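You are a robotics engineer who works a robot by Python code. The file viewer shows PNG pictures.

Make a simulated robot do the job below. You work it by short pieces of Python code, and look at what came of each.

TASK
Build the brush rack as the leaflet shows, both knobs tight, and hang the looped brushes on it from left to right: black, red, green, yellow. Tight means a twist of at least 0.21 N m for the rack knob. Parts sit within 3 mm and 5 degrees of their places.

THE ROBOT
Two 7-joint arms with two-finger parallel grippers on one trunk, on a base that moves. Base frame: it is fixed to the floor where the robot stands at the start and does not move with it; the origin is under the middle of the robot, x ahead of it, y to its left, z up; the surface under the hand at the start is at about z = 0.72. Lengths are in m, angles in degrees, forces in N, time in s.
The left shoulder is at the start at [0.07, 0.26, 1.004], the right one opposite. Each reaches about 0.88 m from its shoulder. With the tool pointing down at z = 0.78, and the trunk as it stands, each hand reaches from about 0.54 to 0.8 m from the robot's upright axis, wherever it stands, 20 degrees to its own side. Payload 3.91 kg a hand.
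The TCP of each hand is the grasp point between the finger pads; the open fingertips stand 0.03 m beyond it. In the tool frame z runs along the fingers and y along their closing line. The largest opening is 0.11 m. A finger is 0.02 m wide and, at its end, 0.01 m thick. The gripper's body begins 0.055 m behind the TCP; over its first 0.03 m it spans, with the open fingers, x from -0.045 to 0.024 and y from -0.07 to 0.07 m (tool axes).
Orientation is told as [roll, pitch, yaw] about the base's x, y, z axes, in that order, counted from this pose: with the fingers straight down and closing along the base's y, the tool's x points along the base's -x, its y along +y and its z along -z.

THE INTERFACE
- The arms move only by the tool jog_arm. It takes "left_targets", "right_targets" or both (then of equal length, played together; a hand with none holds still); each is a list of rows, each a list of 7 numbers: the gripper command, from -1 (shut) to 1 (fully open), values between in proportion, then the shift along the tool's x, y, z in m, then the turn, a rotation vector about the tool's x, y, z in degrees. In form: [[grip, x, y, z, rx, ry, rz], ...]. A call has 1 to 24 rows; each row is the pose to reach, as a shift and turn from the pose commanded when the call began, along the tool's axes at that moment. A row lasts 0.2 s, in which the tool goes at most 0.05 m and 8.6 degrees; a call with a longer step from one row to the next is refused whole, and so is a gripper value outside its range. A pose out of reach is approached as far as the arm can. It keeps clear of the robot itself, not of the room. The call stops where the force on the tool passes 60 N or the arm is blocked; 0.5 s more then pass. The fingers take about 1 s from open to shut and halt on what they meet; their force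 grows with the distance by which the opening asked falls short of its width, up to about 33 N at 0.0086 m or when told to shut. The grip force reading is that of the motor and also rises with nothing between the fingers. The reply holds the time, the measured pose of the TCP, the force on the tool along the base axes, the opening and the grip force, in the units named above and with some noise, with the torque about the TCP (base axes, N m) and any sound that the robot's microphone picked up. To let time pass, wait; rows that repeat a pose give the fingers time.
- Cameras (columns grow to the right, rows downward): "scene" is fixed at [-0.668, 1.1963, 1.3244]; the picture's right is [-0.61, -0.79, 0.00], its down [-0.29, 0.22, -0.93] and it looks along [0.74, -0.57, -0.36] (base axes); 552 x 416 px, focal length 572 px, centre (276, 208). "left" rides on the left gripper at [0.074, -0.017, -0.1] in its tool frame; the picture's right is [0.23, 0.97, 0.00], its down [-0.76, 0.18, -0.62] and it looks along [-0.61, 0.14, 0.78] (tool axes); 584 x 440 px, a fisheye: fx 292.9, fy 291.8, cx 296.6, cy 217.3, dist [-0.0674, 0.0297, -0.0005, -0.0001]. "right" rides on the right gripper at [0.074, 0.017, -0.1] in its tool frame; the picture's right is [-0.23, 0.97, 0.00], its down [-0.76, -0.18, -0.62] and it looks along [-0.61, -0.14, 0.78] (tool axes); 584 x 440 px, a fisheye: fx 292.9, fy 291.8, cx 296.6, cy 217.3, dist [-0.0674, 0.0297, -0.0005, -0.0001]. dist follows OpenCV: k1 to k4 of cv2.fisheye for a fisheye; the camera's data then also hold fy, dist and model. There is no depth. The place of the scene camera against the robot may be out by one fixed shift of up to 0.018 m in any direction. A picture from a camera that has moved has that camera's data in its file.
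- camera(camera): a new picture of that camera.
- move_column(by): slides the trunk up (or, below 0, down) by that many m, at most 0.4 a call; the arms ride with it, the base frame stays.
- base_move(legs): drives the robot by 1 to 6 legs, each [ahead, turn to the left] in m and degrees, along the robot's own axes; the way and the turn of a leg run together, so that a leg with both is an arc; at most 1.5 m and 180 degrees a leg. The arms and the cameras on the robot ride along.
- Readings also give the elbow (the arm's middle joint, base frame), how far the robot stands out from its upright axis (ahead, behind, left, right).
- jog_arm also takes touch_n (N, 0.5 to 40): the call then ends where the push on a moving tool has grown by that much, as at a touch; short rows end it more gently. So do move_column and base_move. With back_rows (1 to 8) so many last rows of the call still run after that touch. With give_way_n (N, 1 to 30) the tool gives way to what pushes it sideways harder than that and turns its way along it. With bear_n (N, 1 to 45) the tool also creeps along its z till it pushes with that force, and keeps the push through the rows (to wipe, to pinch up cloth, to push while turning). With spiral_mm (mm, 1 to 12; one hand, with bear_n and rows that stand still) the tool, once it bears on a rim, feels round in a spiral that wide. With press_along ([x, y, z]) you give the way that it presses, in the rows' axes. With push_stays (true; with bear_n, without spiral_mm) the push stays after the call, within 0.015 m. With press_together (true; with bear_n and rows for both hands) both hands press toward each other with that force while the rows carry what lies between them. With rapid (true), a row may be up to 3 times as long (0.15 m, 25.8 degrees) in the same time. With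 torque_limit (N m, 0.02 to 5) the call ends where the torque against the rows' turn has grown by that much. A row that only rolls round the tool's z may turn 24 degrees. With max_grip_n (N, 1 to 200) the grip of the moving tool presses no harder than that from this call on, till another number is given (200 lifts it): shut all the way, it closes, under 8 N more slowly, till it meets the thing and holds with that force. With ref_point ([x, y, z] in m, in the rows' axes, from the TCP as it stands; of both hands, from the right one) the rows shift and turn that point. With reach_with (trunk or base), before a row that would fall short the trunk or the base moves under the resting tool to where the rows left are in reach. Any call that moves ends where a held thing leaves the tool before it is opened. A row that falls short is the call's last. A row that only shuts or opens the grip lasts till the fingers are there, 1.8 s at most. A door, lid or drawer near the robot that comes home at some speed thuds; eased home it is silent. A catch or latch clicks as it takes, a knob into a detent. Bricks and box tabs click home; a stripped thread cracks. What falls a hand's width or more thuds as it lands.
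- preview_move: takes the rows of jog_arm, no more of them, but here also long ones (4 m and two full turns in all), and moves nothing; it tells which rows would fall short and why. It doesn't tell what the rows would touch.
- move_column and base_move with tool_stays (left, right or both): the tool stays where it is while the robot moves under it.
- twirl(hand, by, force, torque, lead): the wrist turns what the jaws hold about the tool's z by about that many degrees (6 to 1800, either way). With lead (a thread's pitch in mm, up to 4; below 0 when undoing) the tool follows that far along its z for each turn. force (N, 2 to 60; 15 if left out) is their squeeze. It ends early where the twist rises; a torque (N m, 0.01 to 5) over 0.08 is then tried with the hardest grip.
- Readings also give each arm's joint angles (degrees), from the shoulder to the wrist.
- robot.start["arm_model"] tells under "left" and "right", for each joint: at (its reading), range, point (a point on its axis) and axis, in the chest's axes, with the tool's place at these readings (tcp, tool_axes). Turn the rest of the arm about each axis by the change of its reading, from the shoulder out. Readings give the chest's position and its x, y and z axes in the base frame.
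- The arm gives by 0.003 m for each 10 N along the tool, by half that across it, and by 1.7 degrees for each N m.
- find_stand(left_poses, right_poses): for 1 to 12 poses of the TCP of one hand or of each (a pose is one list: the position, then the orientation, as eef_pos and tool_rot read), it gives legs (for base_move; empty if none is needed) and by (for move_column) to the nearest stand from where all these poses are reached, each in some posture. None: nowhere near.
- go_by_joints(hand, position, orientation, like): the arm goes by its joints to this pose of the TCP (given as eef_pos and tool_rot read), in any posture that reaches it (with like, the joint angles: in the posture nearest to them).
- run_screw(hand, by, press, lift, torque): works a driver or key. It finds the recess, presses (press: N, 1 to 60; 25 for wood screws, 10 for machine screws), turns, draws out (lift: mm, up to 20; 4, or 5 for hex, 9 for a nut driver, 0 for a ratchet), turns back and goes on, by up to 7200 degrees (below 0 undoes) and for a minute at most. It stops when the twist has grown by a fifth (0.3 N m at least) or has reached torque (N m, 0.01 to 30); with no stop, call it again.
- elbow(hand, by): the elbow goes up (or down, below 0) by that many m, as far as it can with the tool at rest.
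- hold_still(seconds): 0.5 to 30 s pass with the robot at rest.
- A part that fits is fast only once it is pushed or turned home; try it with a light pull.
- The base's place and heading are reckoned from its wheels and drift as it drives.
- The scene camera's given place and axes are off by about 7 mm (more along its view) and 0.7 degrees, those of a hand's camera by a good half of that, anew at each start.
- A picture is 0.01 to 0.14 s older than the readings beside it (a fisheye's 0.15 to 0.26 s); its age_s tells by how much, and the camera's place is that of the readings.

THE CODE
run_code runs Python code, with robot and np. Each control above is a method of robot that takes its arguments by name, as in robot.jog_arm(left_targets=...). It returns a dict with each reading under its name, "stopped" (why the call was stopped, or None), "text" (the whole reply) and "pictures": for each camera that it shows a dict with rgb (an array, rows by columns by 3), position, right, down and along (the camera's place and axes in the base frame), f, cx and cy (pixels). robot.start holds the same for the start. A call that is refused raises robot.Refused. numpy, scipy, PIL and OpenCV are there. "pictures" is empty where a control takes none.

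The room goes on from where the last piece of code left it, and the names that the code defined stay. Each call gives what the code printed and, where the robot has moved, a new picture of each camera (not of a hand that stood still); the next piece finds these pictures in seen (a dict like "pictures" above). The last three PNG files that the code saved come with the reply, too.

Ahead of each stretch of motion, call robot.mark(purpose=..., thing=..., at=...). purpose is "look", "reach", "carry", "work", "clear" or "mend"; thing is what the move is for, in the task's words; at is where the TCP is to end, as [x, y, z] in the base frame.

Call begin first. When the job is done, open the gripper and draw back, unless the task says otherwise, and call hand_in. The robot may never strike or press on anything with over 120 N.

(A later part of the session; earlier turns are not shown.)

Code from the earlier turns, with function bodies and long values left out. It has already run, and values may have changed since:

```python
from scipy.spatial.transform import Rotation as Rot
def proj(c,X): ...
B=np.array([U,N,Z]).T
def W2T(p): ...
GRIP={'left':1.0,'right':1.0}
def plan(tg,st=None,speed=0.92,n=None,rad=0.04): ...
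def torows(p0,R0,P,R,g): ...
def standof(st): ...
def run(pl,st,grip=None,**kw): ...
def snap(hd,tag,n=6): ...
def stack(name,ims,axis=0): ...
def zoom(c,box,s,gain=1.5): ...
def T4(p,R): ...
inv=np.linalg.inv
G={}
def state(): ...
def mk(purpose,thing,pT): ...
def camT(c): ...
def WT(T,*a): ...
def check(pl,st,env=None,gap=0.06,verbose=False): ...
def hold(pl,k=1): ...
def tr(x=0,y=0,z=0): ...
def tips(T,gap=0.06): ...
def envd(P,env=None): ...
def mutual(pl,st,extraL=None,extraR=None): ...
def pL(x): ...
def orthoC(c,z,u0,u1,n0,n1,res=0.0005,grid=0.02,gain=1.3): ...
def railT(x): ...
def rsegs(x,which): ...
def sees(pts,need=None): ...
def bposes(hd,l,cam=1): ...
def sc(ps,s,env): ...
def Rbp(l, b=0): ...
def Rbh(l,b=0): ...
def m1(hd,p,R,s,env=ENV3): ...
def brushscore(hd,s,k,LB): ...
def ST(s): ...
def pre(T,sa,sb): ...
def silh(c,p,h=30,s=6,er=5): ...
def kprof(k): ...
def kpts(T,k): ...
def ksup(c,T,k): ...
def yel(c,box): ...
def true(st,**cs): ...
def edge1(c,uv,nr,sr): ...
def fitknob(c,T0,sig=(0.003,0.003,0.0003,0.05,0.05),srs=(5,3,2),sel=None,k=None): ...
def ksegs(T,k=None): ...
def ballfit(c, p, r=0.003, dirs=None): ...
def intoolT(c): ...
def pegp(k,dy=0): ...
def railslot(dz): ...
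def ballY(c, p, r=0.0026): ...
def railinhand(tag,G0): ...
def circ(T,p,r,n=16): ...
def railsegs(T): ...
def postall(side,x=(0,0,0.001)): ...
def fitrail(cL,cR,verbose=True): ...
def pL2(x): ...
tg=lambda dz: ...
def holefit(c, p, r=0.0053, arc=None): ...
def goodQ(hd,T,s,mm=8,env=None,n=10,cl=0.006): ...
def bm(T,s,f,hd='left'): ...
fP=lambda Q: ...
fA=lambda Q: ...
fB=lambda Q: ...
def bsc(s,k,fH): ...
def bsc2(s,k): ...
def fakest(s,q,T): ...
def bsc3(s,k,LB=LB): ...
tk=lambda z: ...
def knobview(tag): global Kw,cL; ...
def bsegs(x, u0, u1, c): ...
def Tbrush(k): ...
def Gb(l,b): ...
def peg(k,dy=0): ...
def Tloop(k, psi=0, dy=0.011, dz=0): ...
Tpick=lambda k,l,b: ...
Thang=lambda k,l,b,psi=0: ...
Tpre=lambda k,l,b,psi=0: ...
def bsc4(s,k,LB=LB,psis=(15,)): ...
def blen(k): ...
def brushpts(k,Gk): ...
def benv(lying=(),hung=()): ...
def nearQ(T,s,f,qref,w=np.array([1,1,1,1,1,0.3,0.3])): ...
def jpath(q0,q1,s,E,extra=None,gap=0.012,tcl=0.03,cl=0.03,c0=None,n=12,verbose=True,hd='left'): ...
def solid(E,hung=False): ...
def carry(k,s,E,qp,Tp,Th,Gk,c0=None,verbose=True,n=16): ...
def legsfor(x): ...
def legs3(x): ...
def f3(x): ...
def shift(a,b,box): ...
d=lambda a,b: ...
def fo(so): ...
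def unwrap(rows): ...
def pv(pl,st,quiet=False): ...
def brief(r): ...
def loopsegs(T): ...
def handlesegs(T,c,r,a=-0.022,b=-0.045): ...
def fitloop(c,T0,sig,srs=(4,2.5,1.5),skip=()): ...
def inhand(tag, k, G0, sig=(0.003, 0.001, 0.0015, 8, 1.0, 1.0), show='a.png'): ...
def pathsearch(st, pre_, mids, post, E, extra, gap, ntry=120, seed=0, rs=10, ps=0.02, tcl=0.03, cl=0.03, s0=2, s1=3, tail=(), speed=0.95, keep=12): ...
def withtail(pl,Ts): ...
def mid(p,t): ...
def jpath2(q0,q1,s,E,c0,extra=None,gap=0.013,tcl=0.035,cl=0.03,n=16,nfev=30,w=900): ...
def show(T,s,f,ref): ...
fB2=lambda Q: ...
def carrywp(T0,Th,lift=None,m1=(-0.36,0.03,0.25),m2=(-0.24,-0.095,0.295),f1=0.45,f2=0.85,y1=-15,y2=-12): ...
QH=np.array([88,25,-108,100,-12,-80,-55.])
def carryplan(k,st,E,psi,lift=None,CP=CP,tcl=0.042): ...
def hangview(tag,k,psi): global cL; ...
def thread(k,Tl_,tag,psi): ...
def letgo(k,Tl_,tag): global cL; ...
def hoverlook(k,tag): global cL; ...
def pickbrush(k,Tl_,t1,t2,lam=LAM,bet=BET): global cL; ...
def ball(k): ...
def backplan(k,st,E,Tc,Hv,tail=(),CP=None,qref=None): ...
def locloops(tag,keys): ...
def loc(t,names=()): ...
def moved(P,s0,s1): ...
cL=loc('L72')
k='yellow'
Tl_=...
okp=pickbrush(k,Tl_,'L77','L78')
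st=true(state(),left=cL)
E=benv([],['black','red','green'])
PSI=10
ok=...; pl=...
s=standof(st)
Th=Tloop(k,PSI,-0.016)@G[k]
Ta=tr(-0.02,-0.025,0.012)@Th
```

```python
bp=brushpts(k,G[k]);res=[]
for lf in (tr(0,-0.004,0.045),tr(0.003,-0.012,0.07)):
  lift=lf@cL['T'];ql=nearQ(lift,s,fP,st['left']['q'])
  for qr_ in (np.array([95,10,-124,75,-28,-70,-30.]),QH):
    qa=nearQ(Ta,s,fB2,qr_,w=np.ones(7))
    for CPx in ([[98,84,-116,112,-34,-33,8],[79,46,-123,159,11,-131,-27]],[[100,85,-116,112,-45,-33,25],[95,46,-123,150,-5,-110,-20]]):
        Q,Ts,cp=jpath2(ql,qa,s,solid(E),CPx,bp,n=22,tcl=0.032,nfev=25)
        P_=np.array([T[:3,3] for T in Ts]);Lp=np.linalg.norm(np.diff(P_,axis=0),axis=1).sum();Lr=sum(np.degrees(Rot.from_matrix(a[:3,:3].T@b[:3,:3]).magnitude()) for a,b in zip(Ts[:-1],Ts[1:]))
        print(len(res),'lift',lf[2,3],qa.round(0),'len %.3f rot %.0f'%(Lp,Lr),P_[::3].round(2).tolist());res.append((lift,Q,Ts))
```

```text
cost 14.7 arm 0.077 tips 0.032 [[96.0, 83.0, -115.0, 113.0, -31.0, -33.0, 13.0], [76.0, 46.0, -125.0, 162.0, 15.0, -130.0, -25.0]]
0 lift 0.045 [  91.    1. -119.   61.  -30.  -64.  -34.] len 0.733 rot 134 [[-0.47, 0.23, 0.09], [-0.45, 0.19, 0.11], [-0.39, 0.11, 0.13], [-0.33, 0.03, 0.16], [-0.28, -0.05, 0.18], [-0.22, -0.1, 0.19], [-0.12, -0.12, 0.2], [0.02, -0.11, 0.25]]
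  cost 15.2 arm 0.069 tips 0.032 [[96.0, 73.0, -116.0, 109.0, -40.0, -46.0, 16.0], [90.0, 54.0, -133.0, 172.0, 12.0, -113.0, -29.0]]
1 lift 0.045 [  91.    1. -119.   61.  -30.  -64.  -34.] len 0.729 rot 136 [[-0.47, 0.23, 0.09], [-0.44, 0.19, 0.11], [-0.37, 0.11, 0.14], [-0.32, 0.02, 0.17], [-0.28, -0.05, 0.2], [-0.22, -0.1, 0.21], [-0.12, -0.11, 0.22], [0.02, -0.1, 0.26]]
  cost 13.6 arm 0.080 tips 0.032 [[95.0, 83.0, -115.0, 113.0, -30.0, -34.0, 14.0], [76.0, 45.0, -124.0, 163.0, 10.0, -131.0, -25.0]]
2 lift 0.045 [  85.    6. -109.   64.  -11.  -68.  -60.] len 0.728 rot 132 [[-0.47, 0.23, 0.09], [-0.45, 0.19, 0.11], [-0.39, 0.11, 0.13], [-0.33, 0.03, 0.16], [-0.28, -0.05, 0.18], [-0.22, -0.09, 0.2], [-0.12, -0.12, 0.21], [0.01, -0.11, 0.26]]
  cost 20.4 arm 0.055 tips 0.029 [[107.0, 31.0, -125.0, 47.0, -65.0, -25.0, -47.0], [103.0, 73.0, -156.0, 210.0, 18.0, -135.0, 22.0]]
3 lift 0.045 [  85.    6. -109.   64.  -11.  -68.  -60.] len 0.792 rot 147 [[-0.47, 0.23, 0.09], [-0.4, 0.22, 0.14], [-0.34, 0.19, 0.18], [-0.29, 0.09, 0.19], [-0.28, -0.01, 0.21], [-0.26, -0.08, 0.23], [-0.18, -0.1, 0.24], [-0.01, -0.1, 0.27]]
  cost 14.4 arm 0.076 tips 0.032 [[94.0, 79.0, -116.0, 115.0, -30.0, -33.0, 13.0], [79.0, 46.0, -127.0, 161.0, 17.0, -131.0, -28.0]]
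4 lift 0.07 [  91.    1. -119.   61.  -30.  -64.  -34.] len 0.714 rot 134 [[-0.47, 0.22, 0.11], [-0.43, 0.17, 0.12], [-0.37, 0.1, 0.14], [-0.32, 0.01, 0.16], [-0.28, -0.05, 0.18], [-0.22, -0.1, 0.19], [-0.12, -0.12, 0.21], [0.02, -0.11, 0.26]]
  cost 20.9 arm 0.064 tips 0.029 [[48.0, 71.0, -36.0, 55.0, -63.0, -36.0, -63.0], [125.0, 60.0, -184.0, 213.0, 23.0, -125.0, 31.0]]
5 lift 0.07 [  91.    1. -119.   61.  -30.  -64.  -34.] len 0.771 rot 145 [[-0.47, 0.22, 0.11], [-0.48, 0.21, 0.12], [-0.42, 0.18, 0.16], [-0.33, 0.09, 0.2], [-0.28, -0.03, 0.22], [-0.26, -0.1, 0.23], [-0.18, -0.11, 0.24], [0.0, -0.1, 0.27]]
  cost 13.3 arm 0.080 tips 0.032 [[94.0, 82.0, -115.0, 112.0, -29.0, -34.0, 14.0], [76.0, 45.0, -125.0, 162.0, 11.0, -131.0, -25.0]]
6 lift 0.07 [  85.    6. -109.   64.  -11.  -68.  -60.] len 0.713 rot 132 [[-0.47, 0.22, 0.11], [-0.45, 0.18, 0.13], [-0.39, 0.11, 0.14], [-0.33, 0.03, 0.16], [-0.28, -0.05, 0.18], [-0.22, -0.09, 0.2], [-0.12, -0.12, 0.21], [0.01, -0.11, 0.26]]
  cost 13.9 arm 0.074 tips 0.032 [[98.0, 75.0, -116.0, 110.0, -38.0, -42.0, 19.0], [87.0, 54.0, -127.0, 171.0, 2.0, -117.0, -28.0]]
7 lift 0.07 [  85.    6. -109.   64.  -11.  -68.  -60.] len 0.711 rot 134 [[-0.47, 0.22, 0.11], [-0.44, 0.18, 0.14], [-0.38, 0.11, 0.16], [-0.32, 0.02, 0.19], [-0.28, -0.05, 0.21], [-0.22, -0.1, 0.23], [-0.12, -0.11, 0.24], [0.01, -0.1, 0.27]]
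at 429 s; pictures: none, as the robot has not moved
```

```python
Gk=G[k];tail=[Tloop(k,PSI,0.011)@Gk,Tloop(k,PSI,0.011,-0.008)@Gk,Tloop(k,PSI,0.011,-0.008)@Gk@tr(0,0,-0.04)];PL={}
for i in (6,7):
    lift,Q,Ts=res[i]
    pl,_=plan({'left':[WT(tr(0,0,0.025)@cL['T'],0.015),WT(lift,0.03)]+[WT(T,0.03) for T in Ts[1:]]+[WT(Th)]},st,speed=0.95);pl=hold(pl);check(pl,st,gap=0.013,env=E)
    print([(round(float(d[0]),3),d[1]) for d in (envd(np.array(bp)@(B.T@R_).T+W2T(p),E) for p,R_ in zip(*pl['left']))])
    print([W2T(p).round(3).tolist() for p in pl['left'][0]]);mutual(pl,st);PL[i]=(pl,pv(withtail(pl,tail),st))
```

```text
left rows 23 min margin 20 max step 11 clear 0.042 pegs/13 row 21 bad [] end q [  89.   -3. -123.   49.  -24.  -56.  -37.]
[(0.016, 'brest'), (0.052, 'brest'), (0.07, 'brest'), (0.071, 'brest'), (0.071, 'brest'), (0.075, 'rest'), (0.066, 'rest'), (0.058, 'base'), (0.043, 'brL'), (0.034, 'base'), (0.044, 'base'), (0.058, 'table'), (0.053, 'table'), (0.048, 'table'), (0.044, 'table'), (0.045, 'table'), (0.052, 'table'), (0.061, 'pegs'), (0.053, 'pegs'), (0.043, 'pegs'), (0.025, 'pegs'), (0.013, 'pegs'), (0.013, 'pegs')]
[[-0.473, 0.229, 0.059], [-0.471, 0.221, 0.096], [-0.469, 0.211, 0.117], [-0.462, 0.2, 0.123], [-0.449, 0.185, 0.127], [-0.433, 0.166, 0.132], [-0.413, 0.142, 0.137], [-0.39, 0.114, 0.143], [-0.366, 0.081, 0.151], [-0.34, 0.044, 0.16], [-0.315, 0.005, 0.171], [-0.289, -0.033, 0.181], [-0.259, -0.067, 0.19], [-0.222, -0.092, 0.196], [-0.178, -0.108, 0.202], [-0.133, -0.117, 0.21], [-0.087, -0.12, 0.221], [-0.042, -0.118, 0.235], [0.001, -0.111, 0.254], [0.04, -0.099, 0.276], [0.066, -0.081, 0.279], [0.076, -0.069, 0.273], [0.076, -0.069, 0.273]]
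  hand to hand [0.614 0.622 0.628 0.631 0.633 0.635 0.635 0.635 0.634 0.611 0.568 0.525 0.482 0.44  0.401 0.368 0.34  0.319 0.303 0.292 0.299 0.309 0.309]
preview: every row is in reach
left rows 24 min margin 20 max step 13 clear 0.042 pegs/13 row 22 bad [] end q [  89.   -3. -124.   49.  -24.  -56.  -36.]
[(0.015, 'brest'), (0.051, 'brest'), (0.071, 'brest'), (0.075, 'brest'), (0.079, 'brest'), (0.084, 'brest'), (0.078, 'base'), (0.064, 'base'), (0.044, 'brL'), (0.041, 'brL'), (0.051, 'base'), (0.07, 'base'), (0.081, 'table'), (0.078, 'table'), (0.071, 'rail'), (0.069, 'table'), (0.056, 'hblack'), (0.053, 'pegs'), (0.051, 'pegs'), (0.048, 'pegs'), (0.041, 'pegs'), (0.025, 'pegs'), (0.013, 'pegs'), (0.013, 'pegs')]
[[-0.473, 0.229, 0.059], [-0.471, 0.221, 0.094], [-0.465, 0.211, 0.119], [-0.455, 0.201, 0.127], [-0.441, 0.187, 0.135], [-0.425, 0.17, 0.142], [-0.407, 0.149, 0.149], [-0.388, 0.124, 0.157], [-0.367, 0.095, 0.166], [-0.346, 0.063, 0.176], [-0.326, 0.028, 0.187], [-0.305, -0.009, 0.199], [-0.283, -0.044, 0.211], [-0.257, -0.073, 0.22], [-0.223, -0.093, 0.226], [-0.18, -0.106, 0.231], [-0.135, -0.111, 0.235], [-0.09, -0.113, 0.242], [-0.045, -0.111, 0.251], [-0.002, -0.106, 0.263], [0.04, -0.098, 0.279], [0.066, -0.081, 0.279], [0.076, -0.069, 0.273], [0.076, -0.069, 0.273]]
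  hand to hand [0.614 0.621 0.626 0.629 0.631 0.632 0.633 0.633 0.633 0.625 0.59  0.555 0.519 0.485 0.449 0.413 0.381 0.353 0.33  0.311 0.294 0.299 0.308 0.308]
preview: every row is in reach
at 429 s; pictures: scene
```

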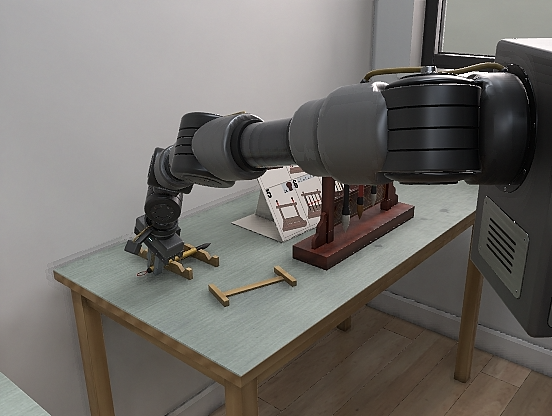

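```python
pl,ok=PL[7]
if ok:
    mk('carry','yellow brush',W2T(pl['left'][0][-1]));r=run(pl,st)
    Tl_=hangview('L79',k,PSI)
    uv=proj(cL,Tl_[:3,3]).astype(int);box=(uv[0]-70,max(0,uv[1]-80),uv[0]+70,max(0,uv[1]-80)+150);print((proj(cL,ball(k))-box[:2])*5+2.5)
```

```text
t=434.1 stopped=None
  L T[ 0.0768 -0.0735  0.2676] gap 0.0110 gf 19.2 F[-0.9 -0.6  0. ] M[ 0.01 -0.02  0.01] q[  89.   -4. -124.   48.  -24.  -56.  -36.]
  R T[ 0.048  -0.5951  0.3917] gap 0.0404 gf 0.1 F[-0.1  0.4  0. ] M[ 0.02  0.02 -0.01] q[ 130.   59. -112.  118.  -60.   31.   84.] 
  chest z 1.183 []
L79 {'leaf': 121, 'table': 46} tex only [-4.63  2.36 -1.58 -0.09  0.11  0.24] all [-4.63  2.36 -1.58 -0.09  0.11  0.24] res tex 0.14 edge -1.00
loop [-0.3  0.4  0.4  0.4 -1.2 -0.5] 18 res 0.28
  grip point [-0.6 -0.7 21.8] loop [34.1  0.  17.1]
loop minus ball [  4.8 -24.2  -4.6] brush axis [ 0.01  -0.033  0.999]
[188.1074 239.9288]
at 434 s; pictures: scene, left, a.png
```

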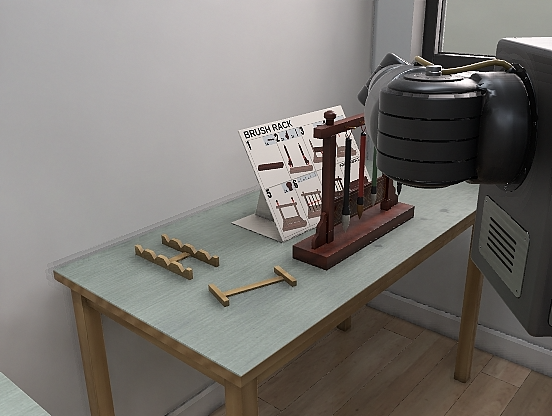

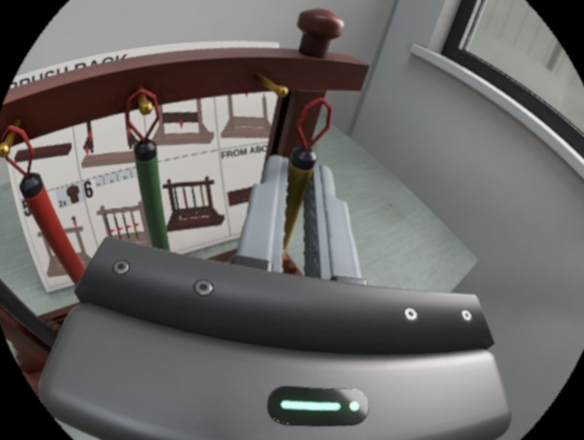

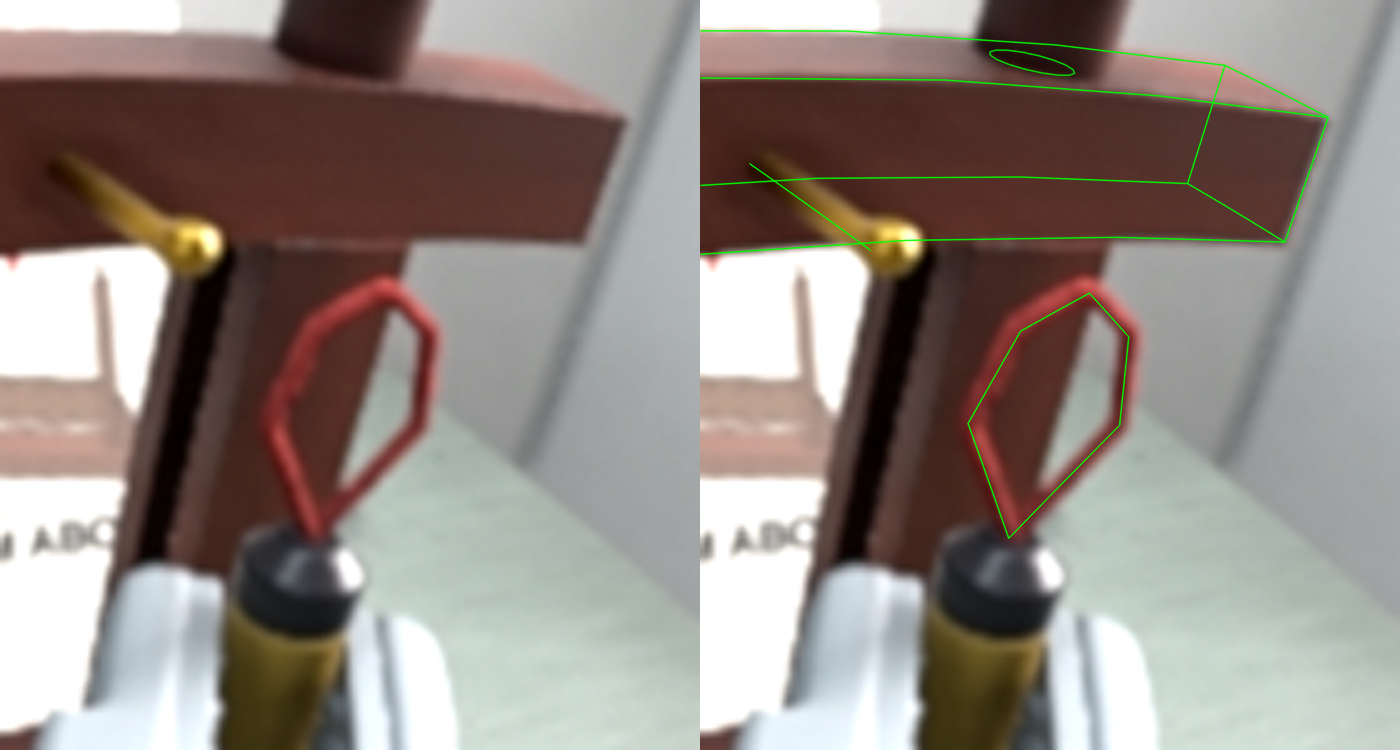

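```python
print(r['text'])
c78=camT('L78');c79=camT('L79')
print([x for x in c79.keys()])
print('target',Th[:3,3],'true',cL['T'][:3,3],'rot err',Rot.from_matrix(cL['T'][:3,:3]@Th[:3,:3].T).as_rotvec(degrees=True))
print('start true',W2T(st['left']['p']))
s2=state();print('read now',W2T(s2['left']['p']))
```

```text
clock: 434.1
left_eef_pos: [0.2175, 0.146, 0.9876]
left_tool_rot: [-4.8, 83.5, 152.1]
left_contact_force: [-0.8, 0.7, 0.0]
left_wrist_torque: [-0.02, -0.01, 0.01]
left_finger_gap: 0.011
left_grasp_force: 19.2
left_joint angles: [88.6, -3.8, -124.3, 48.4, -24.0, -56.2, -36.1]
left_elbow: [-0.0333, 0.478, 1.1574]
right_eef_pos: [-0.2971, 0.0561, 1.1117]
right_tool_rot: [0.4, -29.9, 40.3]
right_contact_force: [0.4, 0.2, 0.0]
right_wrist_torque: [0.02, -0.02, -0.01]
right_finger_gap: 0.0404
right_grasp_force: 0.1
right_joint angles: [129.8, 59.1, -112.3, 117.7, -60.0, 30.7, 83.8]
right_elbow: [-0.6457, -0.045, 1.3151]
left joints allow a turn about the tool's z of: [160.0, -310.0]
trunk travel left (down, up): [-0.693, 0.247]
robot x, y, heading: [-0.5181, 0.5629, -35.0]
stands out: [0.874, 0.284, 0.324, 0.647]
chest position: [-0.5174, 0.5617, 1.1832]
chest axes: [[0.8182, -0.5749, -0.0001], [0.5749, 0.8182, 0.0002], [-0.0001, -0.0002, 1.0]]
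['position', 'right', 'down', 'along', 'f', 'cx', 'cy', 'fy', 'dist', 'model', 'age_s', 'rgb', 'p', 'R', 'gap', 'hd', 'tag', 'stand', 'T']
target [ 0.0758 -0.0694  0.2731] true [ 0.0811 -0.0769  0.2687] rot err [ 0.644   0.2605 -0.0208]
start true [-0.4734  0.2292  0.0405]
read now [ 0.076  -0.0744  0.2669]
at 434 s; pictures: none, as the robot has not moved
```

```python
G[k]=inhand('L78',k,Gk,sig=(0.001,0.0005,0.0005,3,0.3,0.3),show=None)
Tl_=cL['T']@inv(G[k]);print(((Tl_[:3,3]-ball(k))*1e3).round(1),Tl_[:3,0]);G78=G[k].copy()
mk('carry','yellow brush',(Tloop(k,PSI,0.011)@G[k])[:3,3])
Tl_=thread(k,Tl_,'L80',PSI)
print('with the first in-hand pose',(((cL['T']@inv(G78))[:3,3]-ball(k))*1e3).round(1))
```

```text
loop [ 0.1  0.1  0.2  0.2  0.  -0.1] 18 res 0.13
  grip point [-0.2  0.1 21.5] loop [34.5  0.2 17.4]
[  3.8 -23.5  -5.5] [ 0.0057 -0.0107  0.9999]
start dy -0.0234 lateral [-4.  0.  5.]
every row is in reach
t=436.1 stopped=None
  L T[ 0.0714 -0.0373  0.2717] gap 0.0110 gf 19.8 F[-0.4 -0.5 -0.8] M[ 0.    0.02 -0.01] q[  89.   -2. -126.   45.  -20.  -51.  -37.]
  R T[ 0.0481 -0.5951  0.3915] gap 0.0404 gf 0.1 F[ 0.3 -0.3  0.7] M[-0.02 -0.01  0.02] q[ 130.   59. -112.  118.  -60.   31.   84.] 
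  chest z 1.183 []
L80 {'leaf': 50, 'table': 3} tex only [-3.44  3.21 -1.95 -0.15  0.2   0.24] all [-3.44  3.21 -1.95 -0.15  0.2   0.24] res tex 0.14 edge -1.00
loop [-0.8 -0.  -0.2  4.7 -0.3  0. ] 18 res 0.19
  grip point [-1.  -0.1 21.9] loop [33.8  0.1 17.6]
loop minus ball [-0.3 11.9 -0.1] brush axis [-0.001 -0.007  1.   ]
loop minus true ball [-1.6 12.5 -1.4]
with the first in-hand pose [-1.6 12.4 -0.6]
at 436 s; pictures: scene, left, a.png
```

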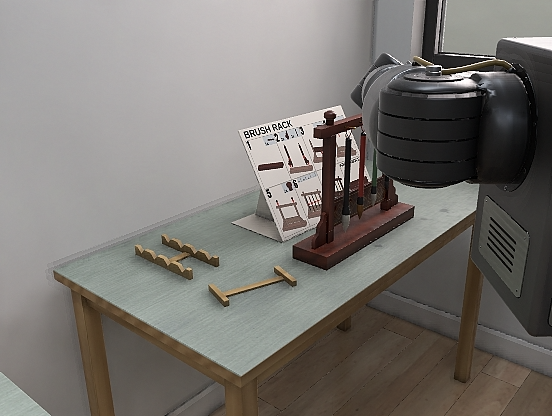

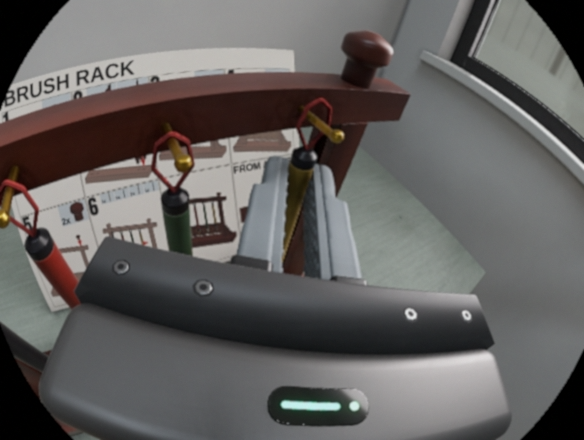

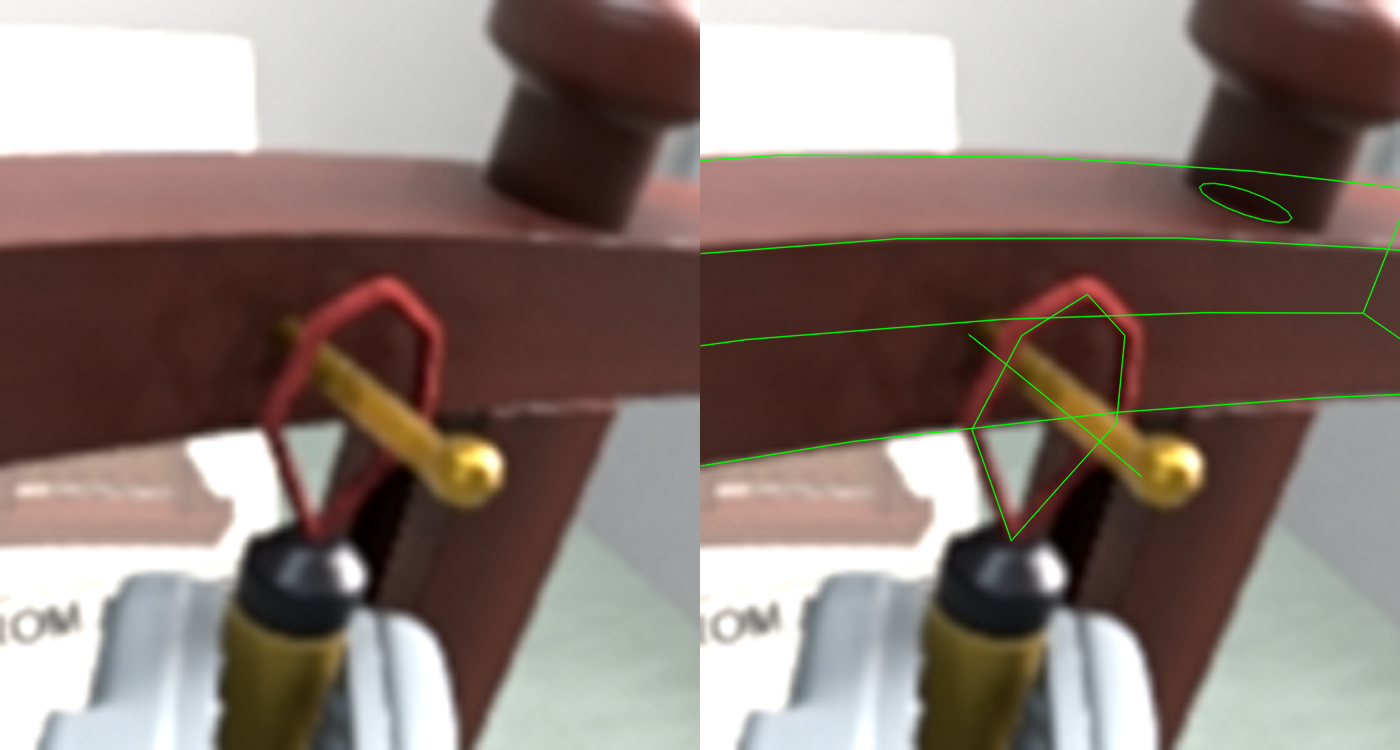

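```python
G[k]=G78;Tl_=cL['T']@inv(G78)
dd=envd(tips(tr(0.0016,0,-0.007)@cL['T'],0.027),{n_:E[n_] for n_ in('postR','hgreen','rail')});print(dd)
if dd[0]>0.006:letgo(k,Tl_,'L81')
```

```text
(np.float64(0.02004920221237955), 'postR')
lower [ 1.6  0.  -7.1]
every row is in reach
t=437.4 stopped=None
  L T[ 0.0745 -0.038   0.266 ] gap 0.0269 gf 0.0 F[0.3 0.4 0.6] M[-0.01 -0.01 -0.04] q[  88.   -3. -127.   43.  -20.  -50.  -37.]
  R T[ 0.0482 -0.595   0.3915] gap 0.0404 gf 0.1 F[ 0.1 -0.9 -0.4] M[-0.01  0.03 -0.02] q[ 130.   59. -112.  118.  -60.   31.   84.] 
  chest z 1.183 []
L81 {'leaf': 45, 'table': 76} tex only [-3.08  2.07 -2.83  0.08  0.09  0.19] all [-3.08  2.07 -2.83  0.08  0.09  0.19] res tex 0.10 edge -1.00
at 437 s; pictures: scene, left, a.png
```

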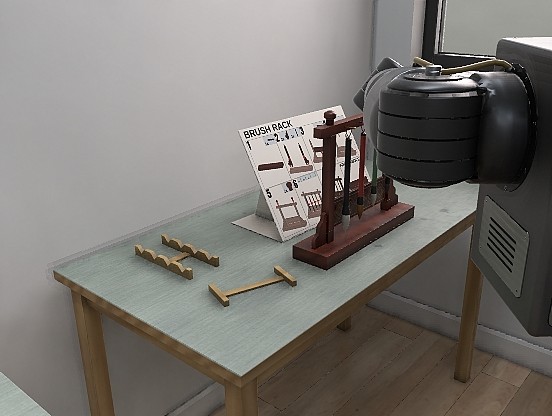

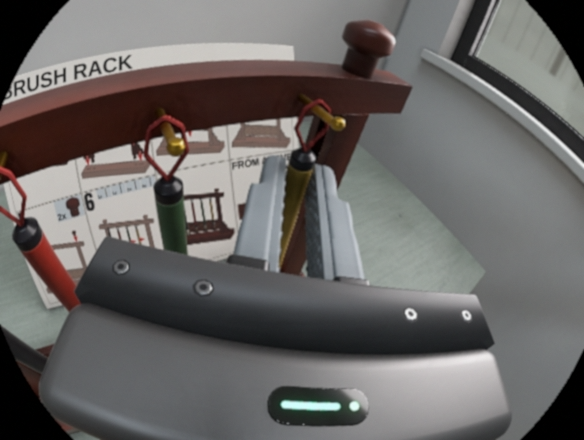

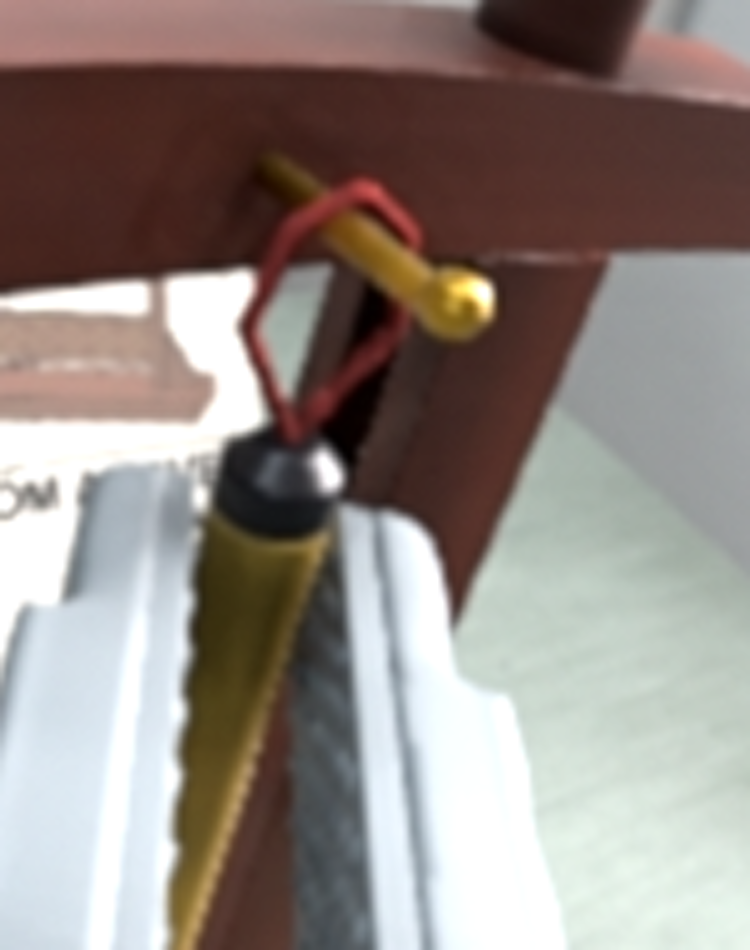

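```python
snap('left','L82');cL=loc('L82');uv=proj(cL,ball(k)).astype(int);box=(uv[0]-90,max(0,uv[1]-60),uv[0]+60,max(0,uv[1]-60)+190);stack('a.png',[zoom(cL,box,5,1.6)],1)
st=true(state(),left=cL);E=benv([],['black','red','green','yellow']);Tc=cL['T'];print(Tc.round(3))
Tr_=Tc@tr(0,0,-0.055);Te=tr(-0.07,-0.115,0)@Tr_
pl,_=plan({'left':[WT(Tc@tr(0,0,-0.025),0.02),WT(Tr_,0.03),WT(Te)]},st,speed=0.95);check(pl,st,gap=0.027,env=E,verbose=True);mutual(pl,st);ok=pv(pl,st)
print([W2T(p).round(3).tolist() for p in pl['left'][0]]);print([round(float(envd(tips(T4(W2T(p),B.T@R_),0.027),E)[0]),3) for p,R_ in zip(*pl['left'])])
```

```text
L82 {'leaf': 46, 'table': 67} tex only [-3.1   2.13 -2.84  0.07  0.09  0.18] all [-3.1   2.13 -2.84  0.07  0.09  0.18] res tex 0.11 edge -1.00
[[ 0.064  0.804  0.591  0.078]
 [ 0.104 -0.594  0.797 -0.041]
 [ 0.993  0.01  -0.121  0.268]
 [ 0.     0.     0.     1.   ]]
    0 [  89.   -1. -125.   50.  -22.  -55.  -36.] 0.028 pegs 13
    1 [  91.    2. -121.   62.  -28.  -64.  -33.] 0.056 pegs 13
    2 [  90.    5. -115.   73.  -35.  -73.  -30.] 0.094 pegs 13
    3 [  86.    7. -106.   82.  -44.  -84.  -30.] 0.132 pegs 13
    4 [ 82.   8. -98.  88. -49. -91. -32.] 0.159 pegs 13
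    5 [ 79.   9. -94.  90. -50. -95. -33.] 0.172 pegs 13
left rows 6 min margin 20 max step 12 clear 0.028 pegs/13 row 0 bad [] end q [ 79.   9. -94.  90. -50. -95. -33.]
  hand to hand [0.326 0.306 0.281 0.259 0.243 0.236]
preview: every row is in reach
[[0.068, -0.055, 0.27], [0.047, -0.084, 0.274], [0.023, -0.121, 0.274], [0.0, -0.159, 0.274], [-0.016, -0.186, 0.274], [-0.024, -0.199, 0.274]]
[0.009, 0.021, 0.052, 0.088, 0.114, 0.127]
at 437 s; pictures: scene, a.png
```

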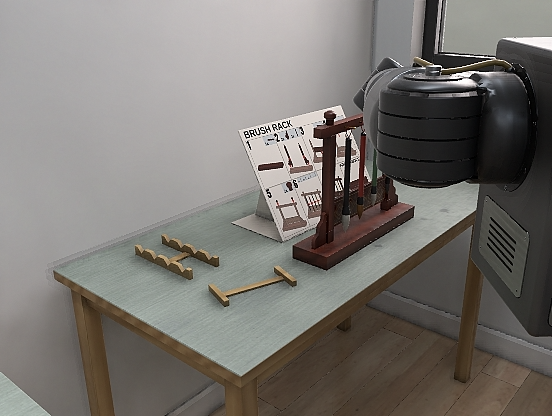

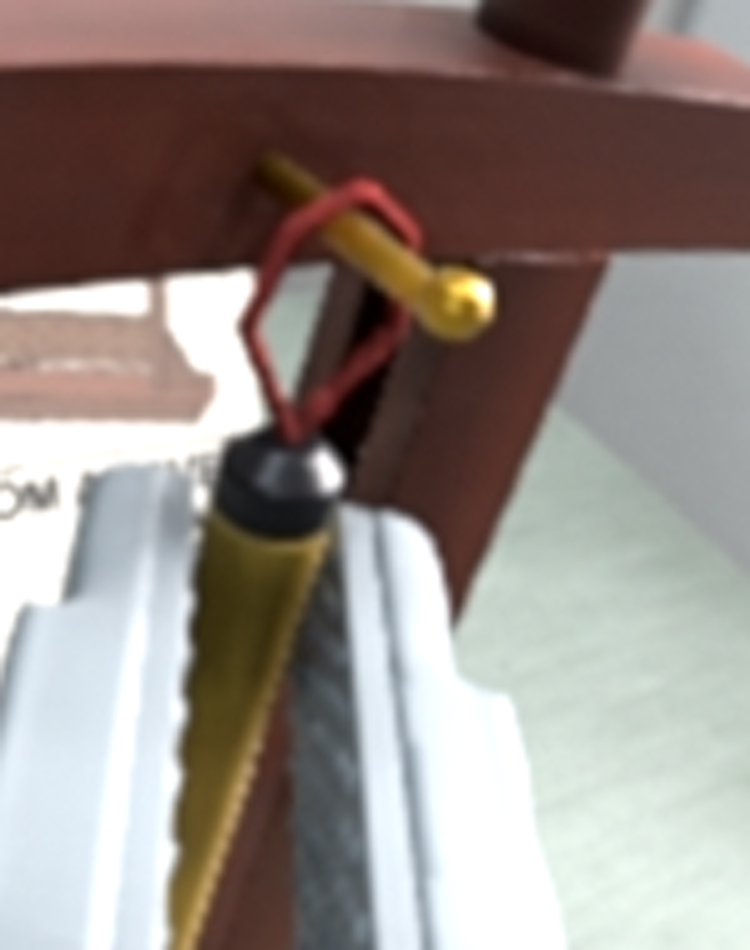

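```python
for sh,yw in (((-0.075,-0.075,0),0),((-0.06,-0.095,0),-12),((-0.06,-0.095,0),12),((-0.09,-0.09,0),-8)):
    Te=tr(*sh)@Tr_;Te[:3,:3]=Rot.from_euler('z',yw,degrees=True).as_matrix()@Te[:3,:3]
    pl,_=plan({'left':[WT(Tc@tr(0,0,-0.025),0.02),WT(Tr_,0.03),WT(Te)]},st,speed=0.8);print(sh,yw);check(pl,st,gap=0.11,env=E)
    print([[round(float(envd(tips(T4(W2T(p),B.T@R_),g_),E)[0]),3) for p,R_ in zip(*pl['left'])] for g_ in(0.027,0.11)])
```

```text
(-0.075, -0.075, 0) 0
left rows 6 min margin 21 max step 11 clear 0.015 hred/27 row 0 bad [] end q [  84.   12. -102.   89.  -46.  -89.  -31.]
[[0.008, 0.021, 0.036, 0.061, 0.079, 0.088], [-0.001, -0.001, 0.022, 0.039, 0.056, 0.065]]
(-0.06, -0.095, 0) -12
left rows 6 min margin 21 max step 13 clear 0.015 hred/27 row 0 bad [] end q [  96.    9. -123.   94.  -29.  -78.  -28.]
[[0.008, 0.021, 0.043, 0.074, 0.097, 0.109], [-0.001, -0.001, 0.023, 0.048, 0.068, 0.079]]
(-0.06, -0.095, 0) 12
left rows 6 min margin 14 max step 13 clear 0.015 hred/27 row 0 bad [] end q [  74.    3.  -85.   77.  -55. -101.  -34.]
[[0.008, 0.021, 0.042, 0.073, 0.096, 0.108], [-0.001, -0.001, 0.026, 0.055, 0.079, 0.091]]
(-0.09, -0.09, 0) -8
left rows 7 min margin 21 max step 12 clear 0.014 hred/27 row 0 bad [] end q [  91.   14. -113.   98.  -38.  -85.  -29.]
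[[0.007, 0.022, 0.031, 0.055, 0.078, 0.095, 0.104], [-0.001, 0.001, 0.018, 0.03, 0.052, 0.068, 0.076]]
at 437 s; pictures: none, as the robot has not moved
```

```python
Te=tr(-0.06,-0.11,0)@Tr_;Te[:3,:3]=Rot.from_euler('z',-13,degrees=True).as_matrix()@Te[:3,:3]
pl,_=plan({'left':[WT(Tc@tr(0,0,-0.025),0.02),WT(Tr_,0.03),WT(Te)]},st,speed=0.75);n=len(pl['left'][0]);check(pl,st,gap=0.027,env=E);mutual(pl,st)
gl=np.r_[np.full(3,GRIP['left']),np.linspace(GRIP['left'],1,n-2)[1:]];gr=np.r_[np.full(3,GRIP['right']),np.linspace(GRIP['right'],1,n-2)[1:]]
cl_=[round(float(envd(tips(T4(W2T(p),B.T@R_),(g_+1)/2*0.11),E)[0]),3) for p,R_,g_ in zip(*pl['left'],gl)];print(n,cl_)
if pv(pl,st) and min(cl_[2:])>0.02:
    rowsL=torows(st['left']['p'],st['left']['R'],pl['left'][0],pl['left'][1],gl);rowsR=[[float(g_),0,0,0,0,0,0] for g_ in gr]
    rowsL=list(rowsL)+[rowsL[-1]];rowsR=rowsR+[rowsR[-1]]
    mk('clear','yellow brush',Te[:3,3]);r=robot.jog_arm(left_targets=rowsL,right_targets=rowsR);GRIP['left']=GRIP['right']=1.0;brief(r)
```

```text
left rows 7 min margin 21 max step 11 clear 0.025 pegs/13 row 0 bad [] end q [  96.    8. -122.   95.  -30.  -79.  -28.]
  hand to hand [0.328 0.313 0.299 0.29  0.282 0.277 0.275]
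7 [0.007, 0.022, 0.035, 0.056, 0.078, 0.091, 0.093]
preview: every row is in reach
t=439.2 stopped=None
  L T[-0.0184 -0.1913  0.271 ] gap 0.1094 gf 0.0 F[-0.  -0.2 -0.2] M[-0.01  0.01  0.01] q[  95.    9. -122.   96.  -29.  -80.  -29.]
  R T[ 0.0468 -0.5949  0.3917] gap 0.1103 gf 0.0 F[ 0.2 -0.2 -0.3] M[-0.03  0.03  0.  ] q[ 130.   59. -112.  118.  -60.   31.   84.] 
  chest z 1.183 []
at 439 s; pictures: scene, right, left
```

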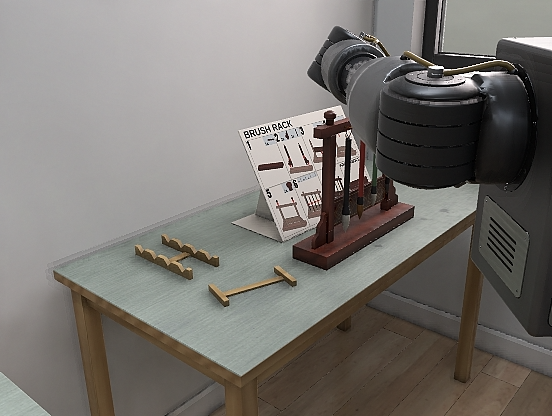

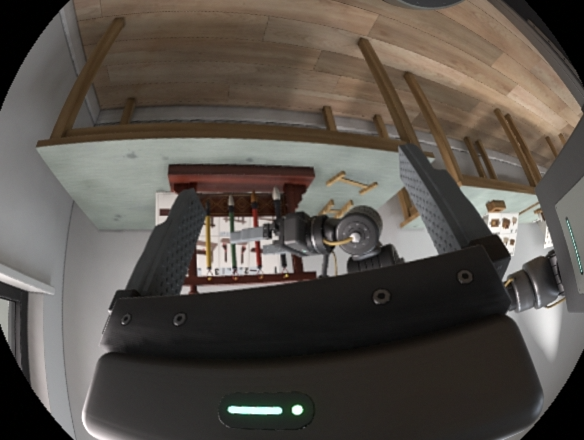

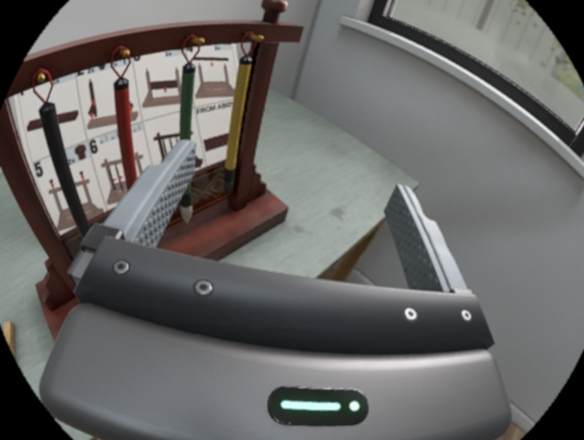

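```python
from PIL import Image
import cv2
snap('left','L83');cL=loc('L83')
im=seen['left']['rgb'];Image.fromarray(cv2.resize(im[0:300,0:340],None,fx=4,fy=4,interpolation=cv2.INTER_CUBIC)).save('a.png')
im=seen['right']['rgb'][150:300,140:400][::-1,::-1];Image.fromarray(cv2.resize(np.ascontiguousarray(im),None,fx=5,fy=5,interpolation=cv2.INTER_CUBIC)).save('b.png')
im=seen['scene']['rgb'][90:320,120:430];Image.fromarray(cv2.resize(im,None,fx=4,fy=4,interpolation=cv2.INTER_CUBIC)).save('c.png')
for n_ in('black','red','green','yellow'):print(n_,proj(cL,ball(n_))*4+2)
```

```text
L83 {'leaf': 103, 'table': 18} tex only [-4.72 -1.56 -2.55 -0.18  0.13  0.28] all [-4.72 -1.56 -2.55 -0.18  0.13  0.28] res tex 0.11 edge -1.00
black [174.2552 302.8792]
red [510.4484 207.4641]
green [806.7575 161.3101]
yellow [1041.4089  148.7496]
at 439 s; pictures: a.png, b.png, c.png
```

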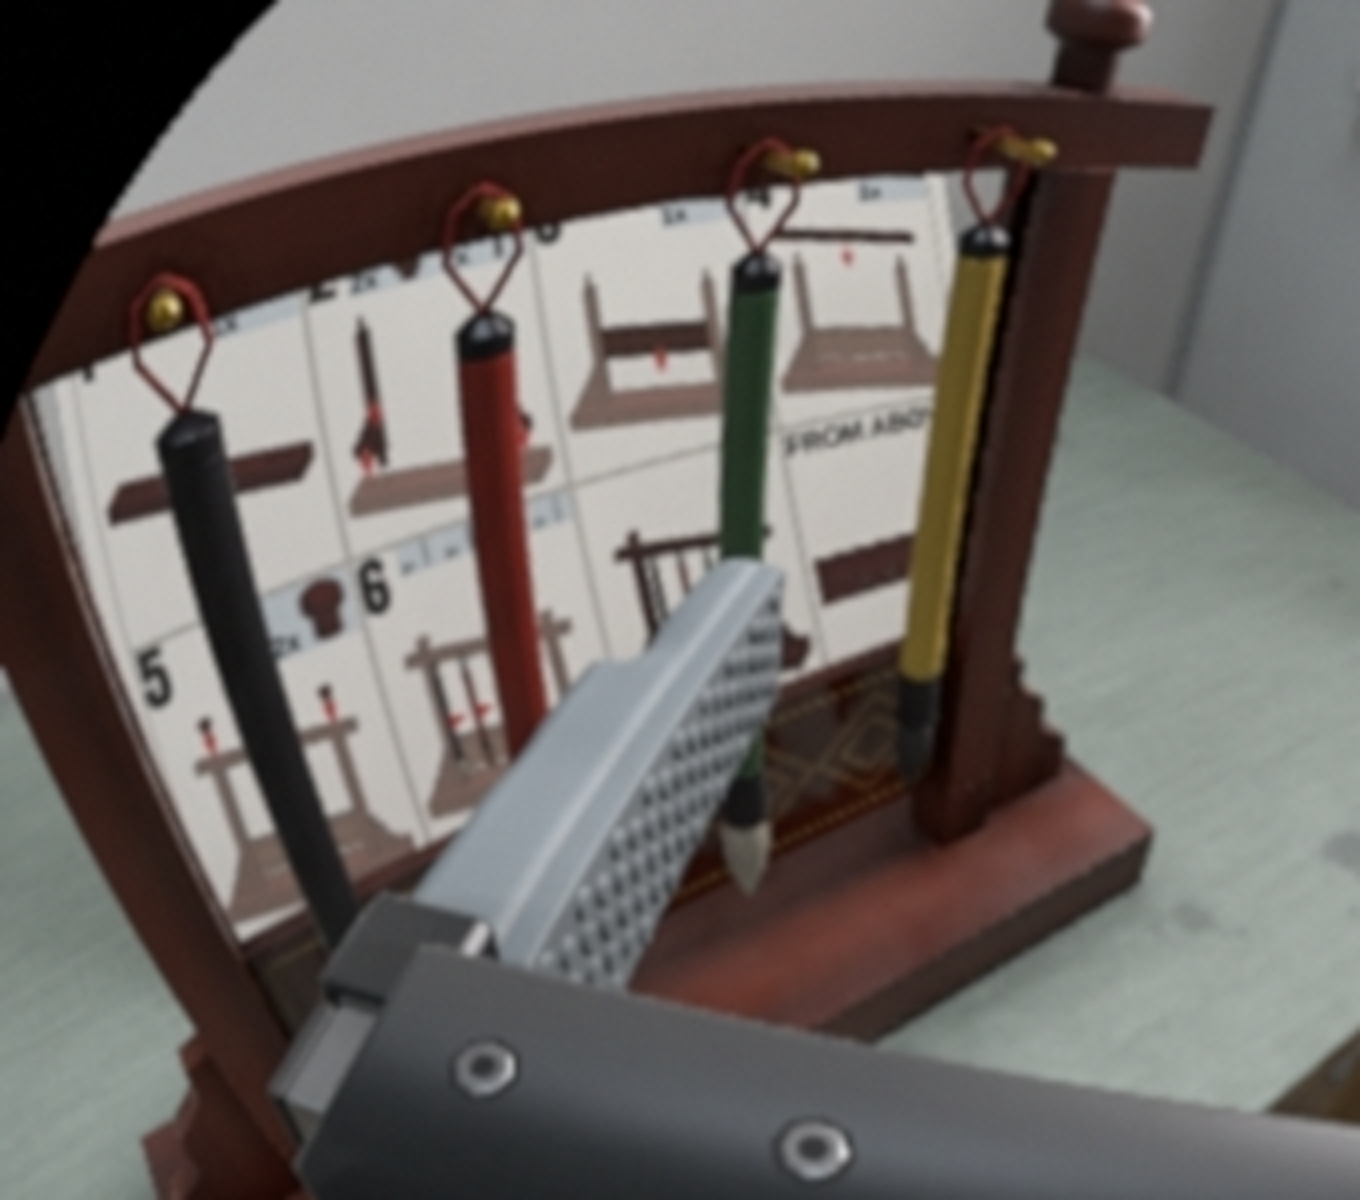

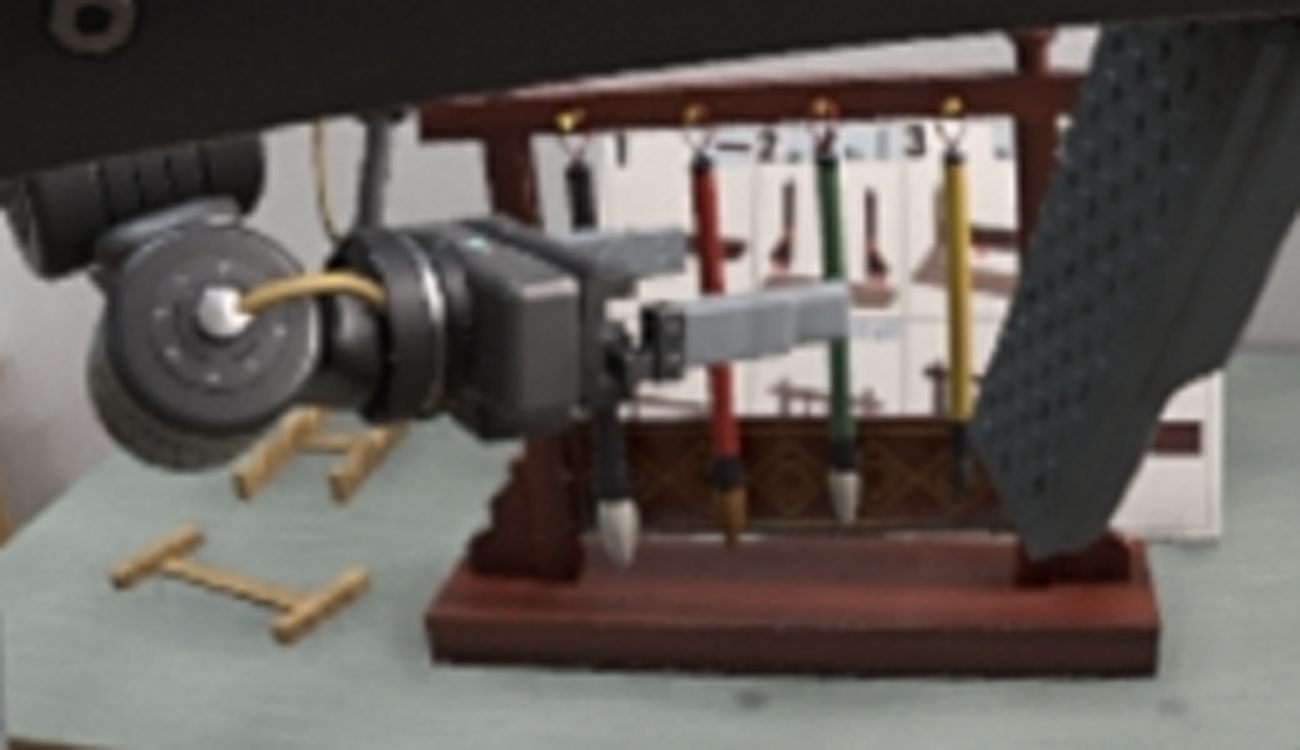

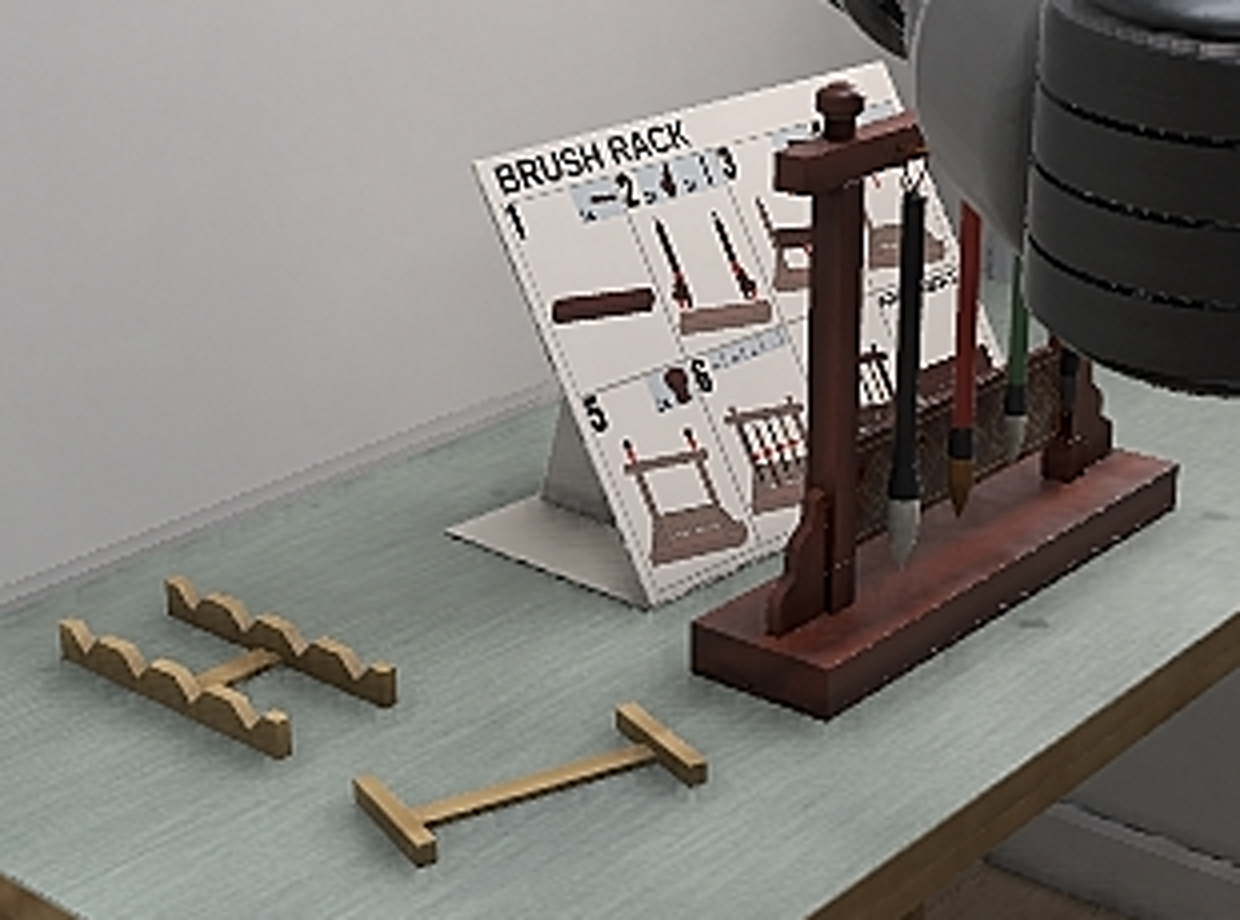

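```python
a=robot.start['pictures']['scene']['rgb'][90:320,100:440];b=seen['scene']['rgb'][90:320,100:440]
Image.fromarray(cv2.resize(np.concatenate([a,b],1),None,fx=2.4,fy=2.4,interpolation=cv2.INTER_CUBIC)).save('a.png')
```

```text
at 439 s; pictures: a.png
```

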